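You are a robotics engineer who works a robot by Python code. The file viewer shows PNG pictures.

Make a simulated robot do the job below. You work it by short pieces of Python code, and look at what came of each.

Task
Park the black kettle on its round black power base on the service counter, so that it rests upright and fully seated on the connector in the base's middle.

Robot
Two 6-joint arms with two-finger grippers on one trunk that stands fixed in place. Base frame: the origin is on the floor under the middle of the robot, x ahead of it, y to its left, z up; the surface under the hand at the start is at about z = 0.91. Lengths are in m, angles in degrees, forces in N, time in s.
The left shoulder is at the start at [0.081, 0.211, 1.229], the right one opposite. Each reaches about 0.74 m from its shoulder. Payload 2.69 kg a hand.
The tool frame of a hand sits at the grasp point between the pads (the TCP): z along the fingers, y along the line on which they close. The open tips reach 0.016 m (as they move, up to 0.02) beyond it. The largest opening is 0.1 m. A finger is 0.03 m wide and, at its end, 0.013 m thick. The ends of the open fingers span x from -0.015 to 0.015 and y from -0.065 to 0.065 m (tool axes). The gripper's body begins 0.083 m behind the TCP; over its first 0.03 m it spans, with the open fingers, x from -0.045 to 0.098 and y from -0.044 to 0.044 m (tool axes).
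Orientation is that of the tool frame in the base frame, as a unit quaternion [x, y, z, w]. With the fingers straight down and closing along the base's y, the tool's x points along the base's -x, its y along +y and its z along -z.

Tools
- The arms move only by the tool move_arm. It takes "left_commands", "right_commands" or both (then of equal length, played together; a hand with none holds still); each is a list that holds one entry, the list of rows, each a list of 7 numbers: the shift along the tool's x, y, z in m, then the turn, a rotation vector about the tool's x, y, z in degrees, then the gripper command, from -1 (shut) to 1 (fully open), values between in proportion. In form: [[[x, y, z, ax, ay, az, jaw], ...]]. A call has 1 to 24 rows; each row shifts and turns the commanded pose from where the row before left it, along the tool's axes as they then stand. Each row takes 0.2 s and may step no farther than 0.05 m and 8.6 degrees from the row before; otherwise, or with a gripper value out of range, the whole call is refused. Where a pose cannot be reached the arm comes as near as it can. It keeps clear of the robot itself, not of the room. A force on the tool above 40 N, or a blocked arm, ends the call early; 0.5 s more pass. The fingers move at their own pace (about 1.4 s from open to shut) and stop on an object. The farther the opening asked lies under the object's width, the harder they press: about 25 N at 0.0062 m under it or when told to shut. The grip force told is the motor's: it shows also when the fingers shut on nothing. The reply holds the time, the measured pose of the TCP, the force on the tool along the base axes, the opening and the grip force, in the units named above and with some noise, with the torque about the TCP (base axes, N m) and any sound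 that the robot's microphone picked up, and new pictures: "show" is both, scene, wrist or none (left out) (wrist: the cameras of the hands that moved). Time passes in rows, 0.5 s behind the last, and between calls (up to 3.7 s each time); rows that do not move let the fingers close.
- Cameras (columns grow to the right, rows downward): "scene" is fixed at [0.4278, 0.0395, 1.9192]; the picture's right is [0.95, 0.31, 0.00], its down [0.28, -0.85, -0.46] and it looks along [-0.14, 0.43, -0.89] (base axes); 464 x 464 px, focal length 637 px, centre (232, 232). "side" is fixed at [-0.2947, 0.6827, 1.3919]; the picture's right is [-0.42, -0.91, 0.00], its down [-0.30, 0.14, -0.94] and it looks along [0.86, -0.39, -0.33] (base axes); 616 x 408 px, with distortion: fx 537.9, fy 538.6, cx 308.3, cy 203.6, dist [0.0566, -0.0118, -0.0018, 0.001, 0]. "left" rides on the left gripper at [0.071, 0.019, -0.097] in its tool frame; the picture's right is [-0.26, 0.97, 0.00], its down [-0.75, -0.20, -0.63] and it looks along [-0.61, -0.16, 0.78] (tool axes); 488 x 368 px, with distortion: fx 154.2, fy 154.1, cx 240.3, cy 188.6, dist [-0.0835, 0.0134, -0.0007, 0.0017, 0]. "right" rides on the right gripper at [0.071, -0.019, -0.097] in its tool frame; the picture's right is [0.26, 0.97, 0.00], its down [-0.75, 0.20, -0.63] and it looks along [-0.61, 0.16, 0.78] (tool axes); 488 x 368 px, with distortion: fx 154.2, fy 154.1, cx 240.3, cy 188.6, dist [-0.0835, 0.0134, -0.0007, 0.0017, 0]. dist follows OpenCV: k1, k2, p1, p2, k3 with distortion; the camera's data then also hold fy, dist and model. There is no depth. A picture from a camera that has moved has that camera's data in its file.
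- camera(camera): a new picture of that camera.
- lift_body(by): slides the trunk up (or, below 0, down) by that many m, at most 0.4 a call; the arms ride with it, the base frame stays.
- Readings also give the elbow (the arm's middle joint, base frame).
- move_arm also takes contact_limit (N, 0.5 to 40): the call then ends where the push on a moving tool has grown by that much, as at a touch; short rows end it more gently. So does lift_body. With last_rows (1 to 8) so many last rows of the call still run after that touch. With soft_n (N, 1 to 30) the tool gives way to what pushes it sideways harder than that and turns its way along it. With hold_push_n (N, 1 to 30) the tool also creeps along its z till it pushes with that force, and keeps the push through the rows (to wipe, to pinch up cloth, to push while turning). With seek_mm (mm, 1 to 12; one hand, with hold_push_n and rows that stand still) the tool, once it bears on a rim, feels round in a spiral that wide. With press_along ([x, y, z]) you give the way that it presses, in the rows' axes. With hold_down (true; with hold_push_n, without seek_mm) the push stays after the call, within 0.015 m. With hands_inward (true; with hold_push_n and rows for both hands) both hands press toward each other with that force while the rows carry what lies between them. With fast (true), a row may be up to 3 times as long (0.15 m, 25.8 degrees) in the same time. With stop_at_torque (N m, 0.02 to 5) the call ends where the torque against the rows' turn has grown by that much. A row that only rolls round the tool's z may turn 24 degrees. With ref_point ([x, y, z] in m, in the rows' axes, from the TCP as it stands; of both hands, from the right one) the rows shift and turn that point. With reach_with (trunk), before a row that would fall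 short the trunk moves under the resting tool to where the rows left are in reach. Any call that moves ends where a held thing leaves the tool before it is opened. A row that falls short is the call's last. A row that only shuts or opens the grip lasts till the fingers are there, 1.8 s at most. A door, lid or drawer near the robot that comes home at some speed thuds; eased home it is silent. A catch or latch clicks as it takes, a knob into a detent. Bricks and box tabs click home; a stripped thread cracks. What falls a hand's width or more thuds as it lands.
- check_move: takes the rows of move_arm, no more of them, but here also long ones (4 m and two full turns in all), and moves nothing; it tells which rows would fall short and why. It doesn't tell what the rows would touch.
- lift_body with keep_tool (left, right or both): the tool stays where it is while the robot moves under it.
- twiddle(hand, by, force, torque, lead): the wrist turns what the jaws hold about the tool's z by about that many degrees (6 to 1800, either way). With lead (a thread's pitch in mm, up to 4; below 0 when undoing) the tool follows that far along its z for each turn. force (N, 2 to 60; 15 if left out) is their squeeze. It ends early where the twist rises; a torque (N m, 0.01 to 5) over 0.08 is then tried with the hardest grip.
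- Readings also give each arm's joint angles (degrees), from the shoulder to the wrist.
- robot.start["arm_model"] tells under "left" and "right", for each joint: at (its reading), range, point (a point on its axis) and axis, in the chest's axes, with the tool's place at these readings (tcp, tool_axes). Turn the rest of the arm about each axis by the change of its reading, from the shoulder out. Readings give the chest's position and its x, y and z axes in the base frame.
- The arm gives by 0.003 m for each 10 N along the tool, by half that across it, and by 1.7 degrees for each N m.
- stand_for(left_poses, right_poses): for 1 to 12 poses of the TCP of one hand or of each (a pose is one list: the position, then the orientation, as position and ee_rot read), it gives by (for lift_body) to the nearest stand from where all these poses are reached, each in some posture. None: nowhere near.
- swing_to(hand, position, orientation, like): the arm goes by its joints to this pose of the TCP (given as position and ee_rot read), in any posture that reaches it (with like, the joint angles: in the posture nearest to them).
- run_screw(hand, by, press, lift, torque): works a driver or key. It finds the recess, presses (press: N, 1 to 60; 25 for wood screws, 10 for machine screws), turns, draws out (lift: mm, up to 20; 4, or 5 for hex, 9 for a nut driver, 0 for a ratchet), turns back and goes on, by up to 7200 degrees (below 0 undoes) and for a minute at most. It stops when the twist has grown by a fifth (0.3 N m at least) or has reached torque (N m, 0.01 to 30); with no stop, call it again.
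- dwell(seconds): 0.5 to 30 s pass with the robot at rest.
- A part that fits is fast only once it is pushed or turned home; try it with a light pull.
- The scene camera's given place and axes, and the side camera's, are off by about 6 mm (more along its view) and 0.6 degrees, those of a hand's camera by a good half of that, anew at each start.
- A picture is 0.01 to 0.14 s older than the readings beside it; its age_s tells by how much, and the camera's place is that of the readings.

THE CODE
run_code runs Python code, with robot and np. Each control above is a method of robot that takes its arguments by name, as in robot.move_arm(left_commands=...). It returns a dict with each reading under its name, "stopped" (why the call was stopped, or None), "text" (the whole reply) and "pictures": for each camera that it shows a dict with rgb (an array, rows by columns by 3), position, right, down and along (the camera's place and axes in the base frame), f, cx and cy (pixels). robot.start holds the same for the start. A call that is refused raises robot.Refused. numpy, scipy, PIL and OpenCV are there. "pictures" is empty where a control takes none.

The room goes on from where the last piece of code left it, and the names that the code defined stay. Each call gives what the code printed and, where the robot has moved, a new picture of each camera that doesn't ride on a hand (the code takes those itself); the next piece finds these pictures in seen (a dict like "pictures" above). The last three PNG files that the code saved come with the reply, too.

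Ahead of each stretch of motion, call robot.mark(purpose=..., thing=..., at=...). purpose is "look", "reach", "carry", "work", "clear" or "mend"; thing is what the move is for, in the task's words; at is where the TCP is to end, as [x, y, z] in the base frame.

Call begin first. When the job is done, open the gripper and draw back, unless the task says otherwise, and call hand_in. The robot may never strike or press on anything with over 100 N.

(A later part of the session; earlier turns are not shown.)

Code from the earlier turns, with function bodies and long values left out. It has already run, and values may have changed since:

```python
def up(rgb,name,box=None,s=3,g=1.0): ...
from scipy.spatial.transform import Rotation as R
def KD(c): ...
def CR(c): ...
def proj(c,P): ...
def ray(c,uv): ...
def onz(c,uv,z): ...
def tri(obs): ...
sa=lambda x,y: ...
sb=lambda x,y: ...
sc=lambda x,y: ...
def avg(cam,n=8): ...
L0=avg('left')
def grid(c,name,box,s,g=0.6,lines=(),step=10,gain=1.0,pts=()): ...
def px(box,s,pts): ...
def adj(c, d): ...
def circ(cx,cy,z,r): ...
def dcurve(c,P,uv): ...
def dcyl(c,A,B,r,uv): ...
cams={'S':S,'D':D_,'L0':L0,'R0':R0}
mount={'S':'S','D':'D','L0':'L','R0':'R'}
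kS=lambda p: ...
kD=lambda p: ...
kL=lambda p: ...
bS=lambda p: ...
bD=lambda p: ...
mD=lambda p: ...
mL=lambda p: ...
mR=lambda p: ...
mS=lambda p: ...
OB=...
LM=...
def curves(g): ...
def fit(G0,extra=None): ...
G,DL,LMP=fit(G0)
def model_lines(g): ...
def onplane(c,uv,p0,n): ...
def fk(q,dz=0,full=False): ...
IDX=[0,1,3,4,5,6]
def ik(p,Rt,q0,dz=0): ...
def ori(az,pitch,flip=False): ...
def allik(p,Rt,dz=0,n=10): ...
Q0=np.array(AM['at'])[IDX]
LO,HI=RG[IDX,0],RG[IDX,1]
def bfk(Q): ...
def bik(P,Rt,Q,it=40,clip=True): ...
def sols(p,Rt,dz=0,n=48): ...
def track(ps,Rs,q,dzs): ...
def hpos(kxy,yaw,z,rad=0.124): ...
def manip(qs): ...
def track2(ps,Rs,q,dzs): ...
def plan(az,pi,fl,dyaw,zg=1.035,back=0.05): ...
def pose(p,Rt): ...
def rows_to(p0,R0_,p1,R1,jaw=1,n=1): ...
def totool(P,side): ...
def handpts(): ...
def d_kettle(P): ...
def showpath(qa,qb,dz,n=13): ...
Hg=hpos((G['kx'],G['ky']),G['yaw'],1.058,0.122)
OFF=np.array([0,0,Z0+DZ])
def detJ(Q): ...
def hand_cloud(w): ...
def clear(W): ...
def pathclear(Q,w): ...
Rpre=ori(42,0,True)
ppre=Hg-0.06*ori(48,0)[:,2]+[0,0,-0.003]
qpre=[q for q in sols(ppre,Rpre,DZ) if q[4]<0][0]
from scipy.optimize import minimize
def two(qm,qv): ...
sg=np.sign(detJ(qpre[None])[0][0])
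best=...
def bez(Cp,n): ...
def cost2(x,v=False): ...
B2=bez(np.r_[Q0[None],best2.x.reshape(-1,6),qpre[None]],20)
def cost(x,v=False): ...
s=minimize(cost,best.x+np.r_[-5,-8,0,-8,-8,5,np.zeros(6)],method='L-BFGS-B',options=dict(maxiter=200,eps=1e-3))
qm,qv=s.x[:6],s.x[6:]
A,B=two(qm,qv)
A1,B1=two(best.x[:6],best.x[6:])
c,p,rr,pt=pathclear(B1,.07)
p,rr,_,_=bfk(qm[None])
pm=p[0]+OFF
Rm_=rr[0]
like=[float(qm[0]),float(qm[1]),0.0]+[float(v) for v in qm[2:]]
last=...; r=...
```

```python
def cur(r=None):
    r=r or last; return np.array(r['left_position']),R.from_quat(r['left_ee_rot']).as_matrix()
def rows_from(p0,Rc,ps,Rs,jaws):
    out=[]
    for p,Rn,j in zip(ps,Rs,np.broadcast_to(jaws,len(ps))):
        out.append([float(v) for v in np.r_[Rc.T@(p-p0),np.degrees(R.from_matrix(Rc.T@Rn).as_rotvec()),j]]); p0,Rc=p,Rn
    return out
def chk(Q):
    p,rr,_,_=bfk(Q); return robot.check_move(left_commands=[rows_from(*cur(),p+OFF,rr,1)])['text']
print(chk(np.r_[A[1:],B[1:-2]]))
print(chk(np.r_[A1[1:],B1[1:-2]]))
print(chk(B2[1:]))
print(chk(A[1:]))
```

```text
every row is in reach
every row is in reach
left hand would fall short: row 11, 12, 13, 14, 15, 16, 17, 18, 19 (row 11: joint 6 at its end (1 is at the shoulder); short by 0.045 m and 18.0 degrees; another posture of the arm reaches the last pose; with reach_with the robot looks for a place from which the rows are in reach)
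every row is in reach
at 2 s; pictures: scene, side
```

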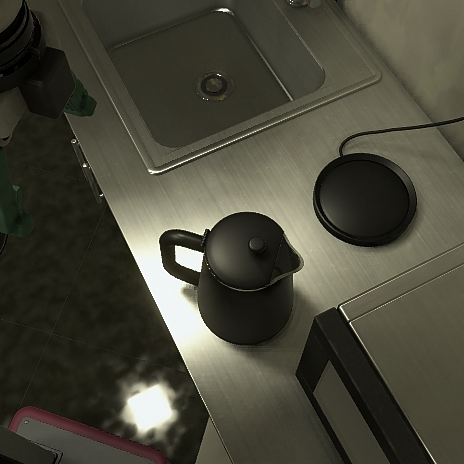

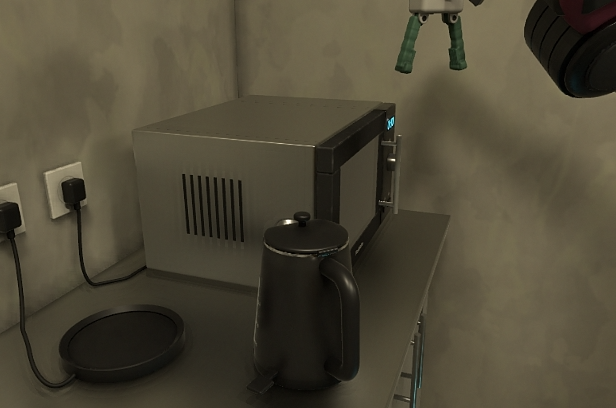

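```python
def dense(qm,qv,n1=40,n2=30):
    s=np.linspace(0,1,n2)[:,None]; return np.r_[np.linspace(Q0,qm,n1),((1-s)**2*qm+2*s*(1-s)*qv+s*s*qpre)[1:]]
def follow(p,rr,q,lam=1e-4,it=6):
    out=[]
    for a,b in zip(p,rr):
        for j in range(it):
            pp,r_,ax,pt=bfk(q[None]); e=np.r_[a-pp[0],0.2*R.from_matrix(b@r_[0].T).as_rotvec()]
            J=np.concatenate([np.cross(ax,pp[:,None]-pt),0.2*ax],2)[0].T
            q=np.clip(q+np.degrees(np.linalg.solve(J.T@J+lam*np.eye(6),J.T@e)),LO,HI)
        out.append(np.r_[q,np.linalg.norm(e)])
    return np.array(out)
for nm,(a,b) in {'new':(qm,qv),'old':(best.x[:6],best.x[6:])}.items():
    Qd=dense(a,b); p,rr,_,_=bfk(Qd); o=follow(p,rr,Q0.copy()); dt,sv=detJ(o[:,:6])
    print(nm)
    for i in range(0,len(o),3): print(Qd[i].round(),o[i,:6].round(),round(o[i,6],4),round(sv[i]*np.sign(dt[i]),3))
ps,Rs,pa,Ra=plan(50,0,True,0,zg=1.058,back=0.05)
for nm,(a,b) in {'new':(A,B),'old':(A1,B1)}.items():
    p,rr,_,_=bfk(np.r_[a[1:],b[2::2],b[-1:]])
    P=list(p+OFF)+[ps[0],ps[1],ps[9],ps[10]]; RR=list(rr)+[Rs[0],Rs[1],Rs[9],Rs[10]]
    print(nm,len(P),robot.check_move(left_commands=[rows_from(*cur(),P,RR,1)])['text'])
```

```text
new
[  34.  146.  109.  -27.  106. -159.] [  34.  146.  109.  -27.  106. -159.] 0.0 0.081
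[  28.  137.  111.  -33.   95. -151.] [  28.  137.  111.  -33.   95. -151.] 0.0 0.065
[  23.  129.  113.  -39.   84. -142.] [  23.  129.  113.  -39.   84. -142.] 0.0 0.048
[  17.  120.  115.  -44.   73. -134.] [  17.  120.  115.  -44.   73. -134.] 0.0 0.032
[  12.  112.  117.  -50.   62. -126.] [  12.  112.  117.  -50.   62. -126.] 0.0 0.017
[   6.  103.  119.  -56.   51. -118.] [   6.  103.  119.  -56.   51. -118.] 0.0 0.003
[   0.   95.  121.  -62.   40. -110.] [   0.   95.  122.  -62.   40. -110.] 0.0 -0.012
[  -5.   86.  124.  -68.   30. -101.] [  -5.   86.  124.  -68.   30. -101.] 0.0 -0.027
[-11.  77. 126. -73.  19. -93.] [-11.  77. 126. -73.  19. -93.] 0.0 -0.029
[-16.  69. 128. -79.   8. -85.] [-16.  69. 128. -79.   8. -85.] 0.0 -0.015
[-22.  60. 130. -85.  -3. -77.] [-22.  59. 130. -83.  -2. -80.] 0.0 -0.002
[-27.  52. 132. -91. -14. -69.] [-27.  52. 132. -91. -14. -69.] 0.0 0.016
[-33.  43. 134. -97. -25. -60.] [-33.  43. 134. -97. -25. -60.] 0.0 0.032
[ -38.   35.  136. -102.  -35.  -52.] [ -38.   35.  136. -102.  -35.  -52.] 0.0 0.048
[ -44.   30.  134. -108.  -38.  -49.] [ -44.   30.  134. -108.  -38.  -49.] 0.0 0.057
[ -49.   26.  132. -113.  -40.  -45.] [ -49.   26.  132. -113.  -40.  -45.] 0.0 0.064
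[ -53.   22.  130. -118.  -42.  -42.] [ -53.   22.  130. -118.  -42.  -42.] 0.0 0.071
[ -56.   18.  127. -122.  -44.  -39.] [ -56.   18.  127. -122.  -44.  -39.] 0.0 0.076
[ -59.   15.  124. -125.  -45.  -36.] [ -59.   15.  124. -125.  -45.  -36.] 0.0 0.08
[ -60.   12.  121. -129.  -46.  -33.] [ -60.   12.  121. -129.  -46.  -33.] 0.0 0.083
[ -61.    9.  117. -131.  -46.  -31.] [ -61.    9.  117. -131.  -46.  -31.] 0.0 0.084
[ -61.    6.  113. -134.  -45.  -28.] [ -61.    6.  113. -134.  -45.  -28.] 0.0 0.085
[ -60.    4.  109. -135.  -45.  -26.] [ -60.    4.  109. -135.  -45.  -26.] 0.0 0.084
old
[  34.  146.  109.  -27.  106. -159.] [  34.  146.  109.  -27.  106. -159.] 0.0 0.081
[  28.  139.  111.  -33.   96. -151.] [  28.  139.  111.  -33.   96. -151.] 0.0 0.067
[  23.  131.  113.  -38.   86. -144.] [  23.  131.  113.  -38.   86. -144.] 0.0 0.053
[  18.  124.  115.  -44.   77. -137.] [  18.  124.  115.  -44.   77. -137.] 0.0 0.039
[  12.  117.  117.  -50.   67. -129.] [  12.  117.  117.  -50.   67. -129.] 0.0 0.026
[   7.  110.  119.  -55.   58. -122.] [   7.  110.  119.  -55.   58. -122.] 0.0 0.014
[   2.  103.  121.  -61.   48. -114.] [   2.  103.  121.  -61.   48. -114.] 0.0 0.001
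[  -4.   96.  123.  -67.   38. -107.] [  -4.   96.  123.  -67.   38. -107.] 0.0 -0.011
[  -9.   89.  125.  -72.   29. -100.] [  -9.   89.  125.  -72.   29. -100.] 0.0 -0.024
[-14.  82. 127. -78.  19. -92.] [-14.  82. 127. -78.  19. -92.] 0.0 -0.027
[-20.  75. 128. -84.  10. -85.] [-20.  75. 128. -84.  10. -85.] 0.0 -0.015
[-25.  68. 130. -89.   0. -77.] [-25.  67. 130. -88.   1. -79.] 0.0001 -0.002
[-30.  61. 132. -95.  -9. -70.] [-30.  61. 132. -95.  -9. -70.] 0.0 0.015
[ -36.   54.  134. -101.  -19.  -63.] [ -36.   54.  134. -101.  -19.  -63.] 0.0 0.03
[ -43.   46.  133. -108.  -24.  -58.] [ -43.   46.  133. -108.  -24.  -58.] 0.0 0.041
[ -48.   38.  132. -114.  -29.  -53.] [ -48.   38.  132. -114.  -29.  -53.] 0.0 0.052
[ -53.   31.  130. -120.  -32.  -48.] [ -53.   31.  130. -120.  -32.  -48.] 0.0 0.06
[ -57.   25.  127. -125.  -36.  -44.] [ -57.   25.  127. -125.  -36.  -44.] 0.0 0.068
[ -60.   20.  124. -129.  -39.  -40.] [ -60.   20.  124. -129.  -39.  -40.] 0.0 0.074
[ -61.   15.  121. -132.  -41.  -36.] [ -61.   15.  121. -132.  -41.  -36.] 0.0 0.079
[ -62.   11.  117. -134.  -42.  -33.] [ -62.   11.  117. -134.  -42.  -33.] 0.0 0.082
[ -62.    7.  113. -135.  -43.  -29.] [ -62.    7.  113. -135.  -43.  -29.] 0.0 0.084
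[ -60.    4.  109. -136.  -44.  -26.] [ -60.    4.  109. -136.  -44.  -26.] 0.0 0.084
new 24 every row is in reach
old 24 every row is in reach
at 2 s; pictures: scene, side
```

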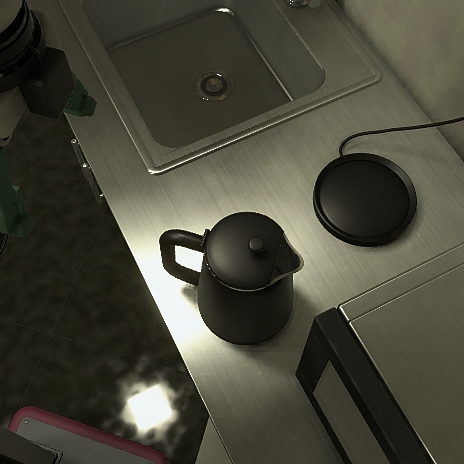

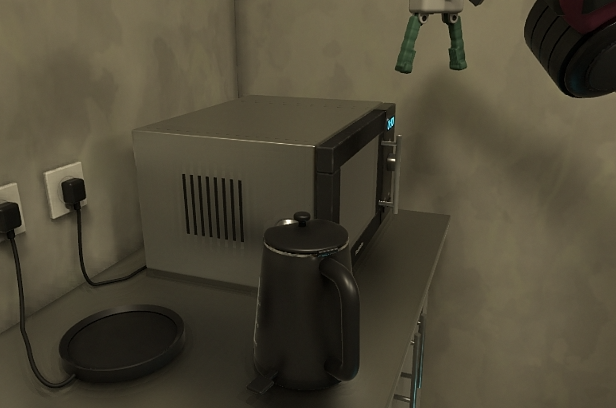

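```python
def resample(P,RR,dp=0.04,da=8.0,n=None):
    from scipy.spatial.transform import Slerp
    Rr=R.from_matrix(np.array(RR)); P=np.array(P)
    w=np.maximum(np.linalg.norm(np.diff(P,axis=0),axis=1)/dp,np.degrees((Rr[1:]*Rr[:-1].inv()).magnitude())/da)+1e-9
    s=np.r_[0,np.cumsum(w)]; n=n or int(np.ceil(s[-1])); t=np.linspace(0,s[-1],n+1)[1:].clip(0,s[-1])
    return np.array([np.interp(t,s,P[:,i]) for i in range(3)]).T,Slerp(s,Rr)(t).as_matrix()
Qd=dense(qm,qv,53,53); cut=52+16
p,rr,_,_=bfk(Qd[:cut+1]); p=p+OFF
p[0],rr[0]=cur()
Pn,Rn=resample(p,rr,0.04,8.2); print(len(Pn),Pn[-1],Qd[cut])
rows=rows_from(*cur(),Pn,Rn,np.linspace(0.95,0.2,len(Pn)))
ck=robot.check_move(left_commands=[rows])['text']; print(ck)
if len(rows)<=24 and 'every row' in ck:
    robot.mark(purpose='reach',thing='black kettle',at=[float(v) for v in Hg])
    r=robot.move_arm(left_commands=[rows]); print(r['text']); last=r; cmd=(Pn[-1],Rn[-1])
    L2=avg('left',4); grid(L2,'a.png',(0,0,488,368),2.5,0.7,step=50)
```

```text
27 [0.2445 0.356  1.2259] [ -53.0749   22.2925  129.9402 -117.5836  -42.3472  -42.3263]
Traceback (most recent call last):
  File "code25", line 13, in <module>
    ck=robot.check_move(left_commands=[rows])['text']; print(ck)
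       ~~~~~~~~~~~~~~~~^^^^^^^^^^^^^^^^^^^^^^
Refused: the rows must be a list of 1 to 24 entries
at 2 s; pictures: none, as the robot has not moved
```

```python
Pn,Rn=resample(p,rr,0.04,8.5); print(len(Pn))
Pn,Rn=Pn[:24],Rn[:24]
rows=rows_from(*cur(),Pn,Rn,np.linspace(0.95,0.2,len(Pn)))
ck=robot.check_move(left_commands=[rows])['text']; print(ck,Pn[-1])
if 'every row' in ck:
    robot.mark(purpose='reach',thing='black kettle',at=[float(v) for v in Hg])
    r=robot.move_arm(left_commands=[rows]); print(r['text']); last=r; cmd=(Pn[-1],Rn[-1])
    L2=avg('left',4); grid(L2,'a.png',(0,0,488,368),2.5,0.7,step=50)
```

```text
26
every row is in reach [0.2966 0.3353 1.2823]
time_s: 7.8
left_position: [0.2963, 0.3348, 1.2824]
left_ee_rot: [0.538, 0.092, 0.83, -0.115]
left_force: [0.5, 1.1, -0.3]
left_torque: [-0.01, -0.01, -0.01]
left_grip_width: 0.06
left_gripper_force: 0.0
left_joint angles: [-42.2, 32.4, 0.0, 134.9, -106.5, -37.5, -49.3]
left_elbow: [-0.1071, 0.3491, 1.1888]
right_position: [0.5249, 0.0562, 1.3137]
right_ee_rot: [0.0, 1.0, 0.0, -0.001]
right_force: [-1.1, -0.2, -0.2]
right_torque: [-0.03, 0.02, 0.02]
right_grip_width: 0.0999
right_gripper_force: 0.0
right_joint angles: [101.2, -1.6, 0.0, 20.4, -158.1, 113.9, -151.2]
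right_elbow: [0.352, -0.0922, 1.45]
left joints allow a turn about the tool's z of: [120.0, -220.0]
trunk travel left (down, up): [-0.934, 0.006]
chest position: [-0.0005, 0.0003, 1.3777]
chest axes: [[1.0, 0.0001, -0.0003], [-0.0001, 1.0, -0.0003], [0.0003, 0.0003, 1.0]]
at 8 s; pictures: scene, side, a.png
```

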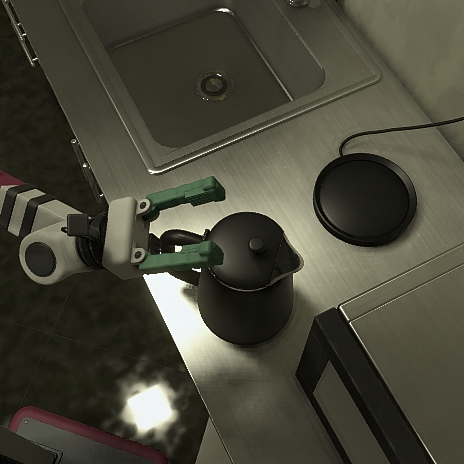

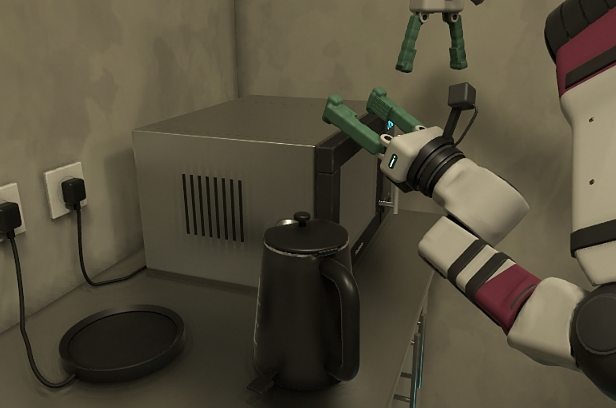

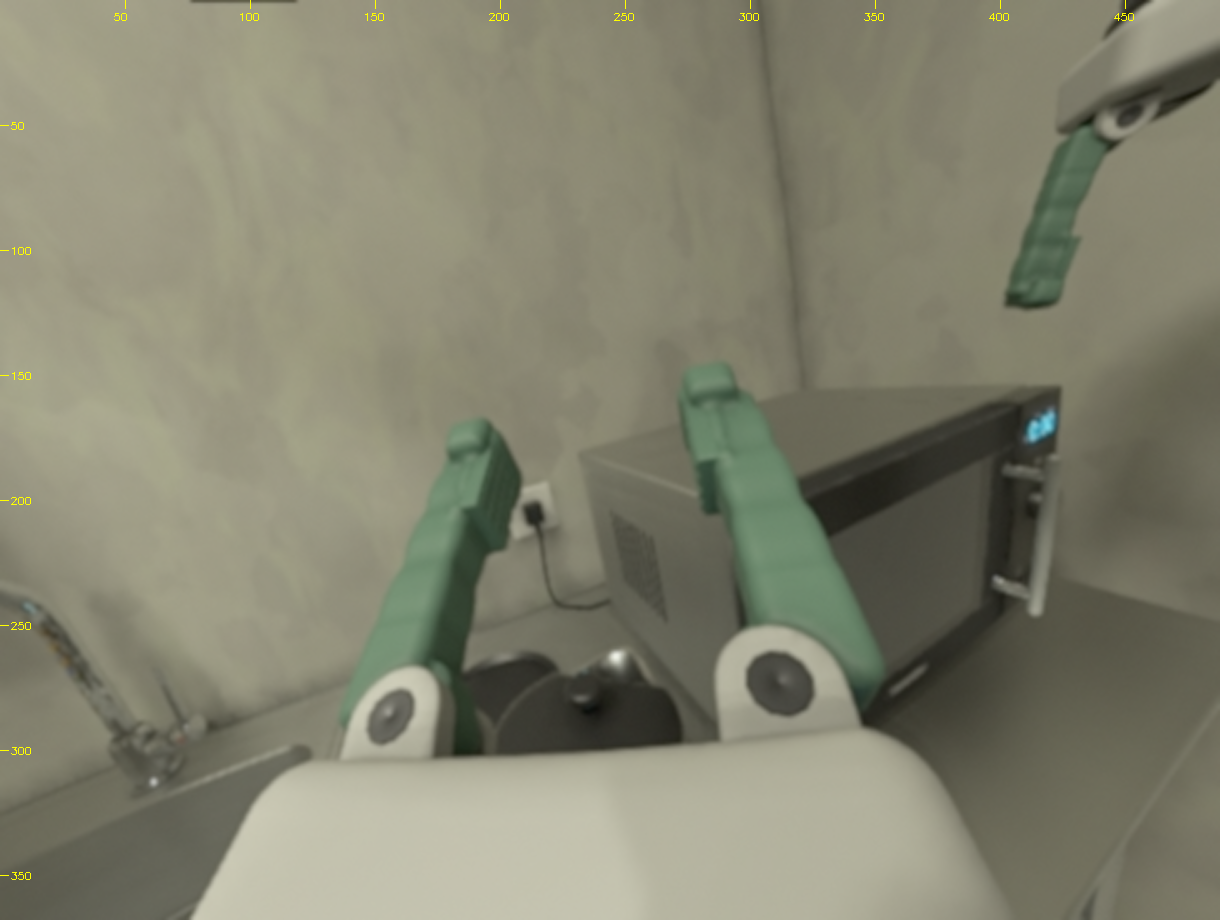

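```python
S2=avg('scene',6);D2=avg('side',6); st2=last
grid(S2,'a.png',(95,165,235,290),8,0.7)
grid(D2,'b.png',(310,70,450,200),8,0.7,gain=1.5)
grid(L2,'c.png',(140,135,440,310),4.4,0.7,gain=1.2)
```

```text
at 8 s; pictures: a.png, b.png, c.png
```

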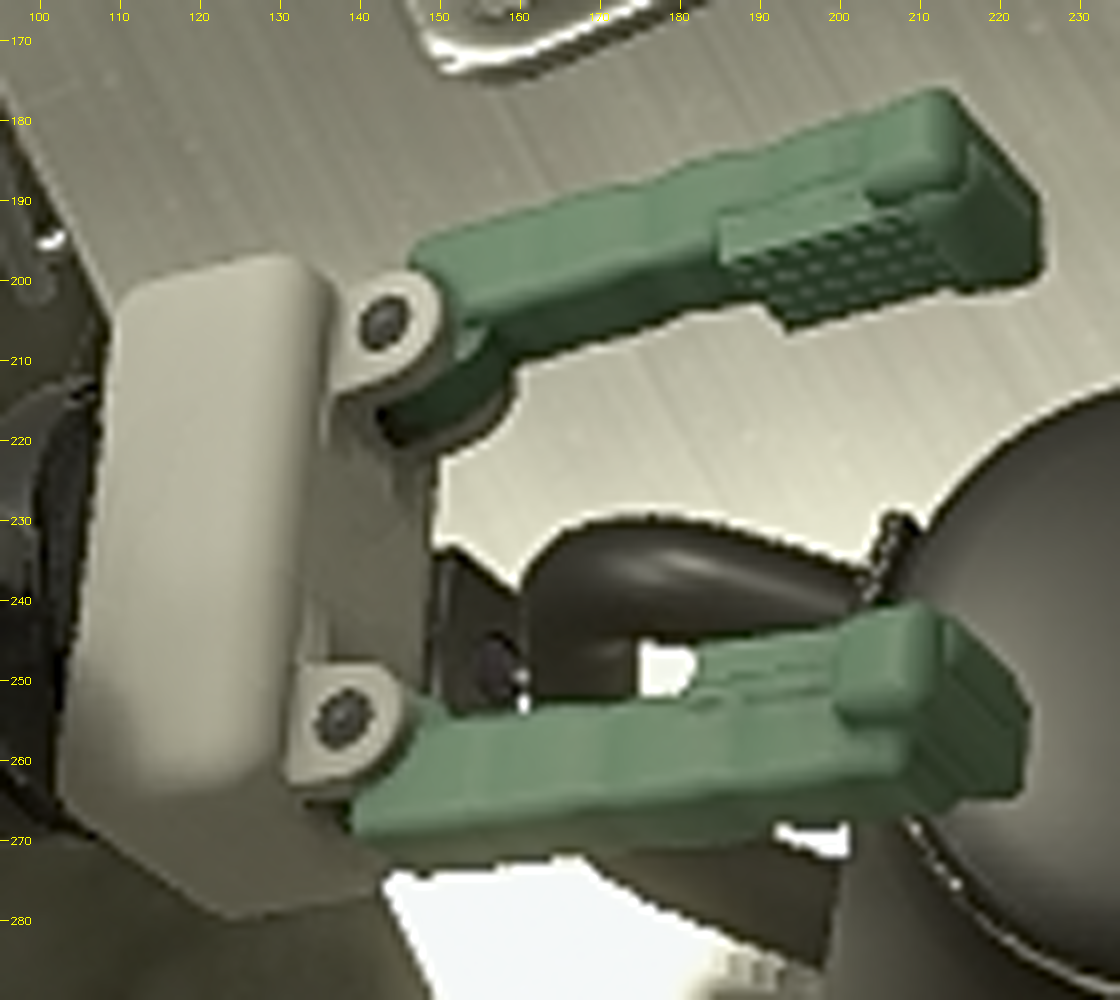

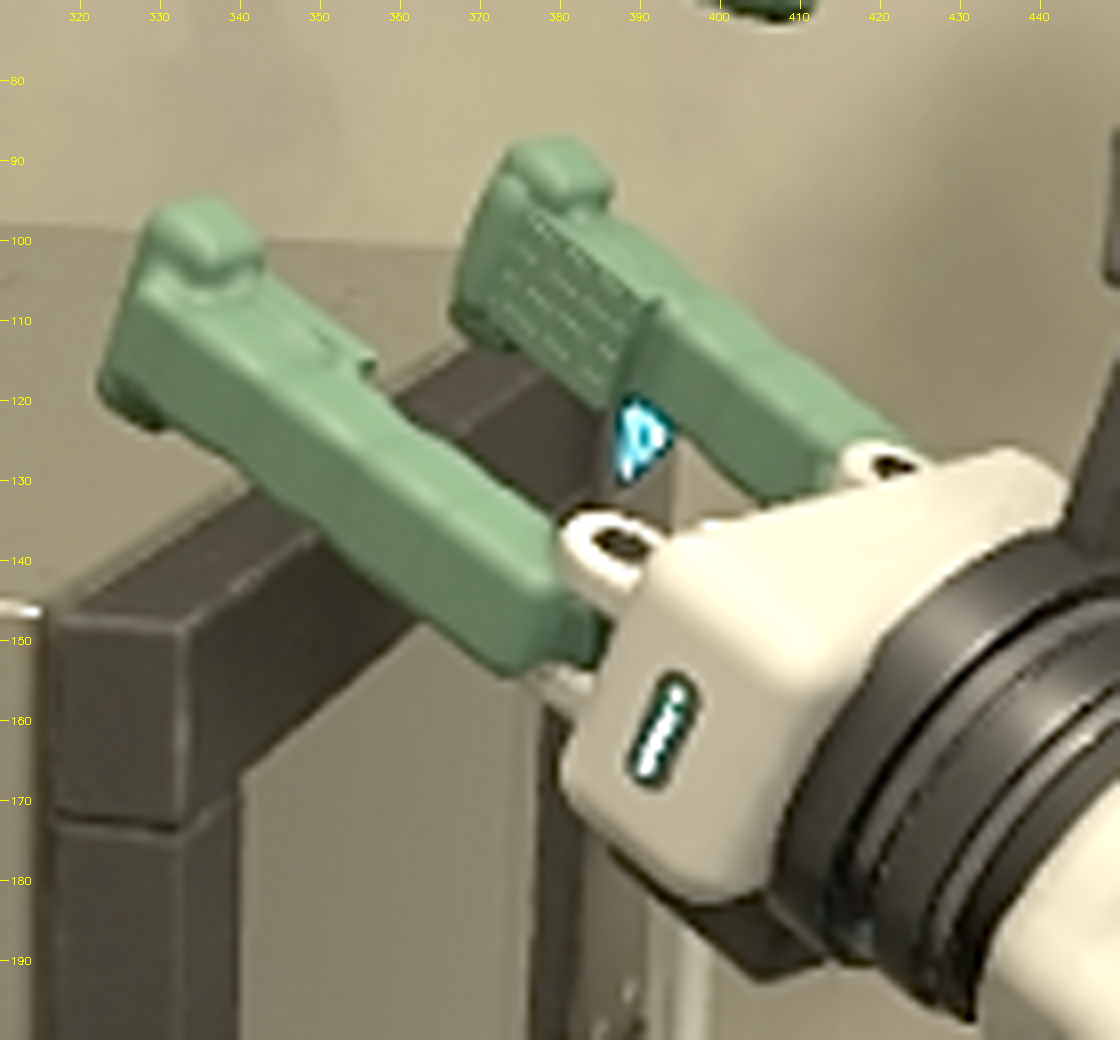

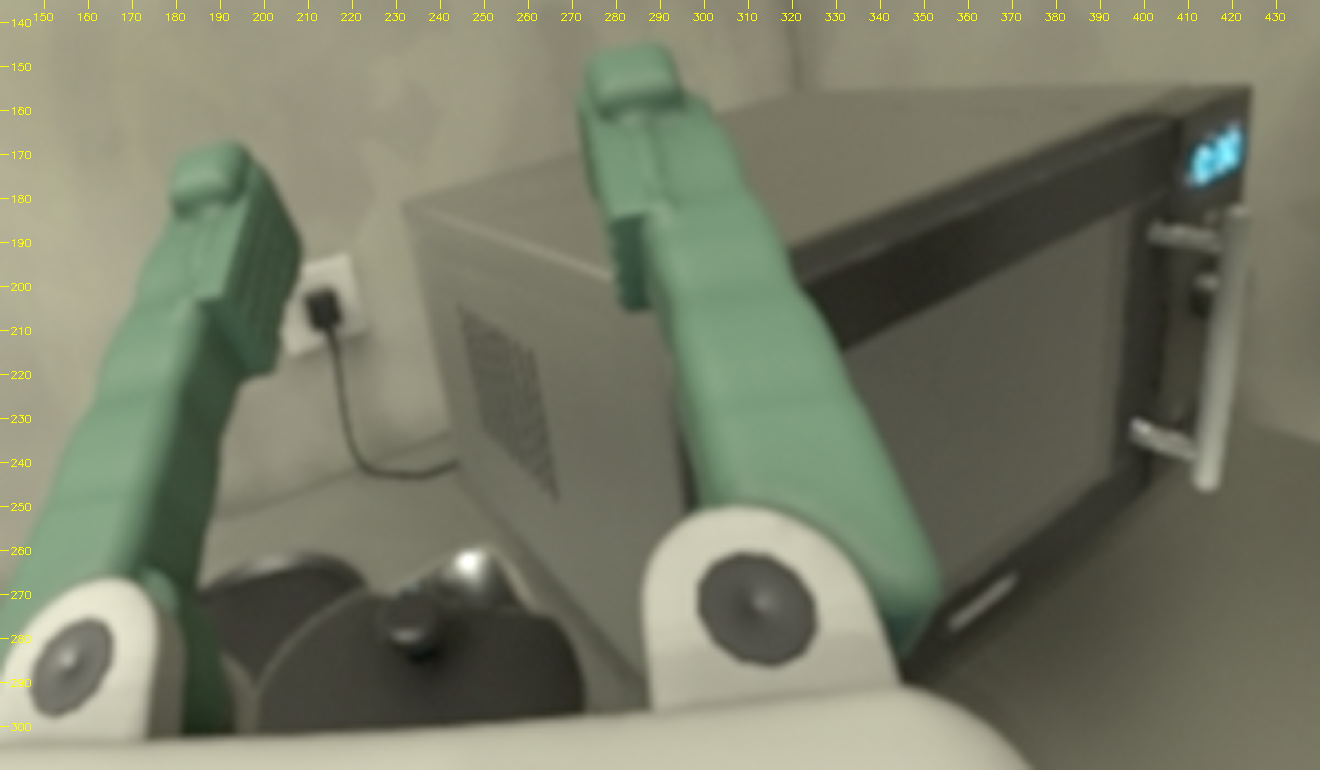

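```python
cams['L2']=L2; mount['L2']='L'
m2=lambda p:px((140,135),4.4,p)
LM['knob'].append(('L2',m2((408,608)))); LM['logo'].append(('L2',m2((983,602)))); LM['hbot'].append(('L2',m2((1207,486)))); LM['win_tr'].append(('L2',m2((1117,214)))); LM['sockTR'].append(('L2',m2((347,253))))
LM['mwback']=[('D',np.array([[292/2.2,287/2.2]])),('L2',m2((404,204)))]
LM['mwtr']=[('D',mD((527,418))),('L2',m2((1251,87)))]
OB.append(('L2','brim',m2([(205,584),(250,562),(305,553),(350,570)]),.7))
def hp(r,side='left'): return np.array(r[side+'_position']),R.from_quat(r[side+'_ee_rot']).as_matrix()
def hp_from_cam(c):
    # tool pose from the hand camera's (finer) data
    p0,R0_=hp(robot.start); c0=robot.start['pictures']['left']
    Rt=CR(c).T@CR(c0)@R0_; return c['position']-Rt@(R0_.T@(c0['position']-p0)),Rt
print(hp(st2),hp_from_cam(L2))
PINS=[('S',hp(st2),-1,px((95,165),8,(383,323))),('S',hp(st2),1,px((95,165),8,(344,719))),
('D',hp(st2),-1,px((310,70),8,(622,543))),('D',hp(st2),1,px((310,70),8,(895,467))),
('L2',hp(st2),-1,m2((72,667))),('L2',hp(st2),1,m2((758,608))),
('D',hp(robot.start,'right'),1,px((385,0),7,(231,740))),('D',hp(robot.start,'right'),-1,px((385,0),7,(432,720))),
('R0',hp(robot.start,'right'),1,px((275,165),8,(392,1006))),('R0',hp(robot.start,'right'),-1,mR((174,672)))]
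def extra(g,C,l):
    o=[]
    for c,(p,Rt),s,uv in PINS:
        P=p+Rt@[g['px'],s*g['py'],g['pz']]; sig=max(0.6,0.0008*C[c]['f']/np.linalg.norm(P-C[c]['position']))
        o.append((proj(C[c],P)[0]-uv[0])/sig)
    return np.concatenate(o)
G1=dict(G); G1.update(px=.018,py=.029,pz=-.079)
G1,DL,LMP=fit(G1,extra); C={k:adj(c,DL[mount[k]]) for k,c in cams.items()}
print(extra(G1,C,LMP).round(1))
G=G1; print('bar',hpos((G['kx'],G['ky']),G['yaw'],1.06,G['h1']))
```

```text
(array([0.2963, 0.3348, 1.2824]), array([[-0.3947,  0.2899,  0.8719],
       [-0.0919, -0.9566,  0.2765],
       [ 0.9142,  0.029 ,  0.4042]])) (array([0.2967, 0.3382, 1.2831]), array([[-0.3988,  0.2901,  0.87  ],
       [-0.0939, -0.9566,  0.276 ],
       [ 0.9122,  0.0284,  0.4087]]))
S top [-0.4 -0.8  0.1  0.3  0.1  0.1 -0.1]
S lid [ 0.1 -0.2  0.2  0.3  0.2 -0.3 -0.3]
S bulge [-0.2 -0.2 -0.2  0.2  0.1  0.2 -0.1  0.1 -0.1 -0.1  0.1]
S bar [-0.3 -0.5  0.2 -0.7]
D top [-0.8 -0.3  0.2  0.1 -0.4 -0.4  0.1]
D lid [ 0.3 -1.5  0.6  0.2  0.6]
D foot [ 0.3 -0.1  0.1  0.3  0.  -0.5]
D bulge [0.5 1.1]
D bar [ 0.5  0.2 -0.3  0.3  0.3 -0. ]
L0 bar [-0.1  0.1  0.4 -1. ]
L0 bulge [-0.6 -0.4 -0.6 -0.3  0.2]
L0 top [0.1 1.4 1.3 0.5 0.3 0.5]
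S brim [-0.4 -0.2  0.2  0.   0.2  0.4  0.4  0.2  0.3  0.3 -0.2  0.6  0.5  0.2]
S bin [-0.3  0.1  0.   0.1 -0.1 -0.2  0.  -0.4 -0.6 -0.7 -0.3  0.   0.7  0.7
 -0.2]
S bbot [ 0.  -0.3 -0.2 -0.1  0.2  0.8]
D brim [ 0.1 -0.2 -0.4  0.1 -0.1 -0.2  0.1  0.1  0.3 -2.  -0.2  0.  -0.1 -0.3
  0.2]
D bin [ 0.4  0.7 -0.1 -0.2 -0.3  0.   0.2  0.2]
D bbot [-0.1 -0.1  0.1 -0.1  0.5  1.4]
L0 brim [-0.7 -0.4 -0.8 -0.8 -0.6 -0.6  0.1]
L0 bbot [-1.2 -0.9 -0.6 -0.7 -0.1]
L2 brim [ 0.2 -0.  -0.2 -0.9]
door_bl L0 [-1.2  0.2]
door_bl R0 [-0.6  1.3]
win_tl S [1.4 0.5]
win_tr D [-1.3  0.5]
{'kx': (0.3316, 0.0019), 'ky': (0.3986, 0.0009), 'yaw': (182.3207, 0.3899), 'rt': (0.0603, 0.0005), 'zt': (1.098, 0.0017), 'rl': (0.0577, 0.001), 'zl': (1.1084, 0.0024), 'rb': (0.0795, 0.0006), 'zb': (0.9099, 0.0034), 'rf': (0.0789, 0.0014), 'z0': (0.9065, 0.0025), 'h1': (0.1235, 0.0011), 'h2': (0.1278, 0.0011), 'hr': (0.0111, 0.0003), 'bx': (0.4758, 0.0025), 'by': (0.6442, 0.0019), 'bro': (0.0907, 0.0005), 'bzr': (0.9273, 0.0024), 'bri': (0.0795, 0.0005), 'bzi': (0.9202, 0.0024), 'brb': (0.0905, 0.0008), 'px': (0.0103, 0.0019), 'py': (0.0323, 0.0004), 'pz': (-0.0742, 0.0012)}
{'S': array([ 0.0029,  0.0083,  0.0042, -0.5111, -0.2693, -0.0745]), 'D': array([ 0.0016,  0.0007, -0.0126,  0.1247, -0.1388, -0.0263]), 'L': array([ 0.0038, -0.0012, -0.0002, -0.1051,  0.0029, -0.4364]), 'R': array([-0.0042, -0.0025, -0.0003,  0.0938,  0.0538, -0.1348])}
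{'knob': array([0.3443, 0.3987, 1.1319]), 'door_tl': array([0.4448, 0.2991, 1.1955]), 'door_bl': array([0.4444, 0.2992, 0.9251]), 'body_tl': array([0.4693, 0.3205, 1.1955]), 'win_tl': array([0.4781, 0.2685, 1.151 ]), 'win_bl': array([0.4764, 0.2684, 0.9749]), 'win_tr': array([0.6693, 0.0786, 1.1517]), 'logo': array([0.5716, 0.1695, 0.9452]), 'ccorner': array([ 0.7319, -0.1927,  0.9065]), 'hbot': array([0.6603, 0.0248, 0.9698]), 'lever': array([0.2712, 0.4937, 0.9264]), 'sockTR': array([0.7496, 0.6651, 1.1401]), 'sockTL': array([0.6888, 0.7209, 1.1418]), 'sockBL': array([0.6903, 0.722 , 1.0564]), 'mwback': array([0.7215, 0.571 , 1.1944]), 'mwtr': array([ 0.7844, -0.0406,  1.1955])}
[ 0.5  0.1 -0.1  0.4  0.5 -0.4  1.2  0.4  0.1 -0.6  0.8 -0.5  0.4 -0.6
  0.3  0.1 -0.9  0.3  0.3  0.1]
bar [0.2082 0.3936 1.06  ]
at 8 s; pictures: none, as the robot has not moved
```

```python
for c,(p_,R_) in [(L0,hp(robot.start)),(L2,hp(st2)),(L2,cmd)]:
    print((c['position']-p_)@R_,(CR(c)@R_).round(4).tolist())
cs=[robot.camera(camera='left')['pictures']['left'] for i in range(4)]
print([c['position'] for c in cs])
q=np.array(last['left_joint angles'])[IDX]; print(bfk(q[None])[0]+OFF)
i0=int(np.argmin(np.linalg.norm(bfk(Qd)[0]+OFF-cmd[0],axis=1))); print(i0)
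p,rr,_,_=bfk(Qd[i0:]); p=p+OFF; p[0],rr[0]=cmd
Pn,Rn=resample(p,rr,0.03,7); print(len(Pn),Pn)
rows=rows_from(*cmd,Pn,Rn,0.15)
print(robot.check_move(left_commands=[rows])['text'])
W=Pn[:,None]+np.einsum('nij,kj->nki',Rn,hand_cloud(0.06)); print(clear(W).min(1))
```

```text
[ 0.0713  0.0205 -0.0983] [[-0.2576, 0.9663, -0.0012], [-0.7496, -0.2006, -0.6308], [-0.6097, -0.1616, 0.776]]
[ 0.071   0.0174 -0.097 ] [[-0.2582, 0.9661, 0.0], [-0.7525, -0.2011, -0.6271], [-0.6058, -0.162, 0.779]]
[ 0.0712  0.0176 -0.0975] [[-0.2585, 0.966, -0.0019], [-0.7533, -0.2028, -0.6257], [-0.6048, -0.1603, 0.7801]]
[array([0.1887, 0.2848, 1.3086]), array([0.1887, 0.2848, 1.3086]), array([0.1887, 0.2848, 1.3086]), array([0.1887, 0.2848, 1.3086])]
[[0.2963 0.3355 1.2815]]
55
10 [[0.2793 0.3441 1.2632]
 [0.2613 0.3511 1.244 ]
 [0.2431 0.3564 1.2244]
 [0.2256 0.3598 1.2039]
 [0.2093 0.3616 1.1821]
 [0.1952 0.3618 1.1589]
 [0.1838 0.3607 1.1342]
 [0.1757 0.3582 1.1083]
 [0.1711 0.3546 1.0818]
 [0.1698 0.3499 1.055 ]]
every row is in reach
[0.0862 0.0872 0.0826 0.0649 0.0515 0.0479 0.0425 0.035  0.0325 0.0323]
at 8 s; pictures: scene, side
```

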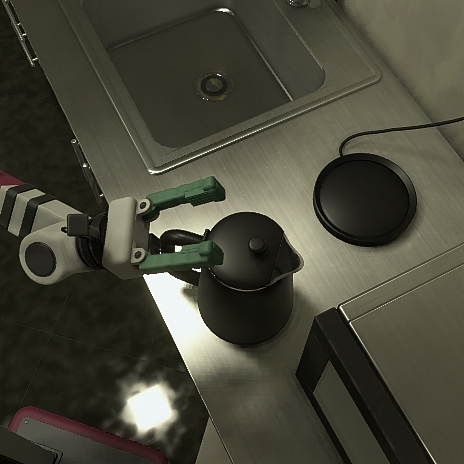

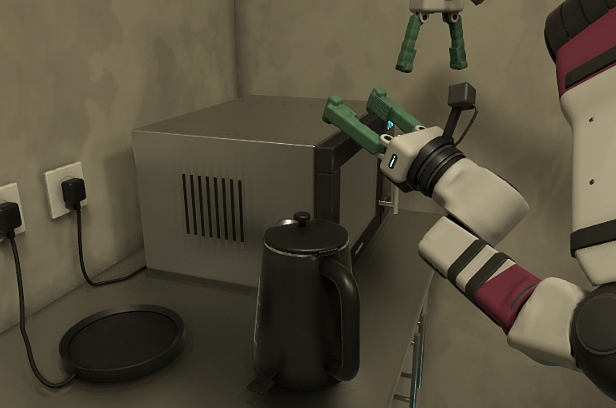

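```python
robot.mark(purpose='reach',thing='black kettle',at=[float(v) for v in Hg])
rows=rows_from(*cmd,Pn,Rn,np.linspace(0.2,0.1,len(Pn)))
r=robot.move_arm(left_commands=[rows]); print(r['text']); last=r; cmd=(Pn[-1],Rn[-1]); st3=r
L3=avg('left',5);S3=avg('scene',5);D3=avg('side',5)
def model_lines(g):
    cv=curves(g); o=[(cv[k],(0,255,0)) for k in cv if k!='bar']; o.append((np.linspace(*cv['bar'],30),(255,0,0))); return o
grid(adj(L3,DL['L']),'a.png',(100,20,420,310),4,0.6,model_lines(G),step=20)
grid(S3,'b.png',(60,190,260,380),6,0.6)
grid(D3,'c.png',(280,200,520,400),5,0.7,gain=1.7)
```

```text
time_s: 10.5
left_position: [0.1692, 0.35, 1.0548]
left_ee_rot: [0.659, 0.252, 0.663, -0.252]
left_force: [-0.2, 0.1, 0.9]
left_torque: [0.01, -0.01, 0.04]
left_grip_width: 0.0554
left_gripper_force: 0.1
left_joint angles: [-58.5, 2.4, 0.0, 105.2, -136.6, -44.7, -23.6]
left_elbow: [-0.1652, 0.1904, 1.2009]
right_position: [0.5245, 0.0561, 1.3138]
right_ee_rot: [0.0, 1.0, 0.0, -0.001]
right_force: [0.0, -0.2, -0.1]
right_torque: [0.0, -0.02, -0.02]
right_grip_width: 0.0999
right_gripper_force: 0.2
right_joint angles: [101.2, -1.6, 0.0, 20.5, -158.1, 113.9, -151.2]
right_elbow: [0.3498, -0.0931, 1.4462]
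left joints allow a turn about the tool's z of: [140.0, -190.0]
trunk travel left (down, up): [-0.934, 0.006]
chest position: [-0.001, 0.0004, 1.3777]
chest axes: [[1.0, 0.0, 0.0001], [0.0, 1.0, -0.0003], [-0.0001, 0.0003, 1.0]]
at 11 s; pictures: scene, side, a.png, b.png, c.png
```

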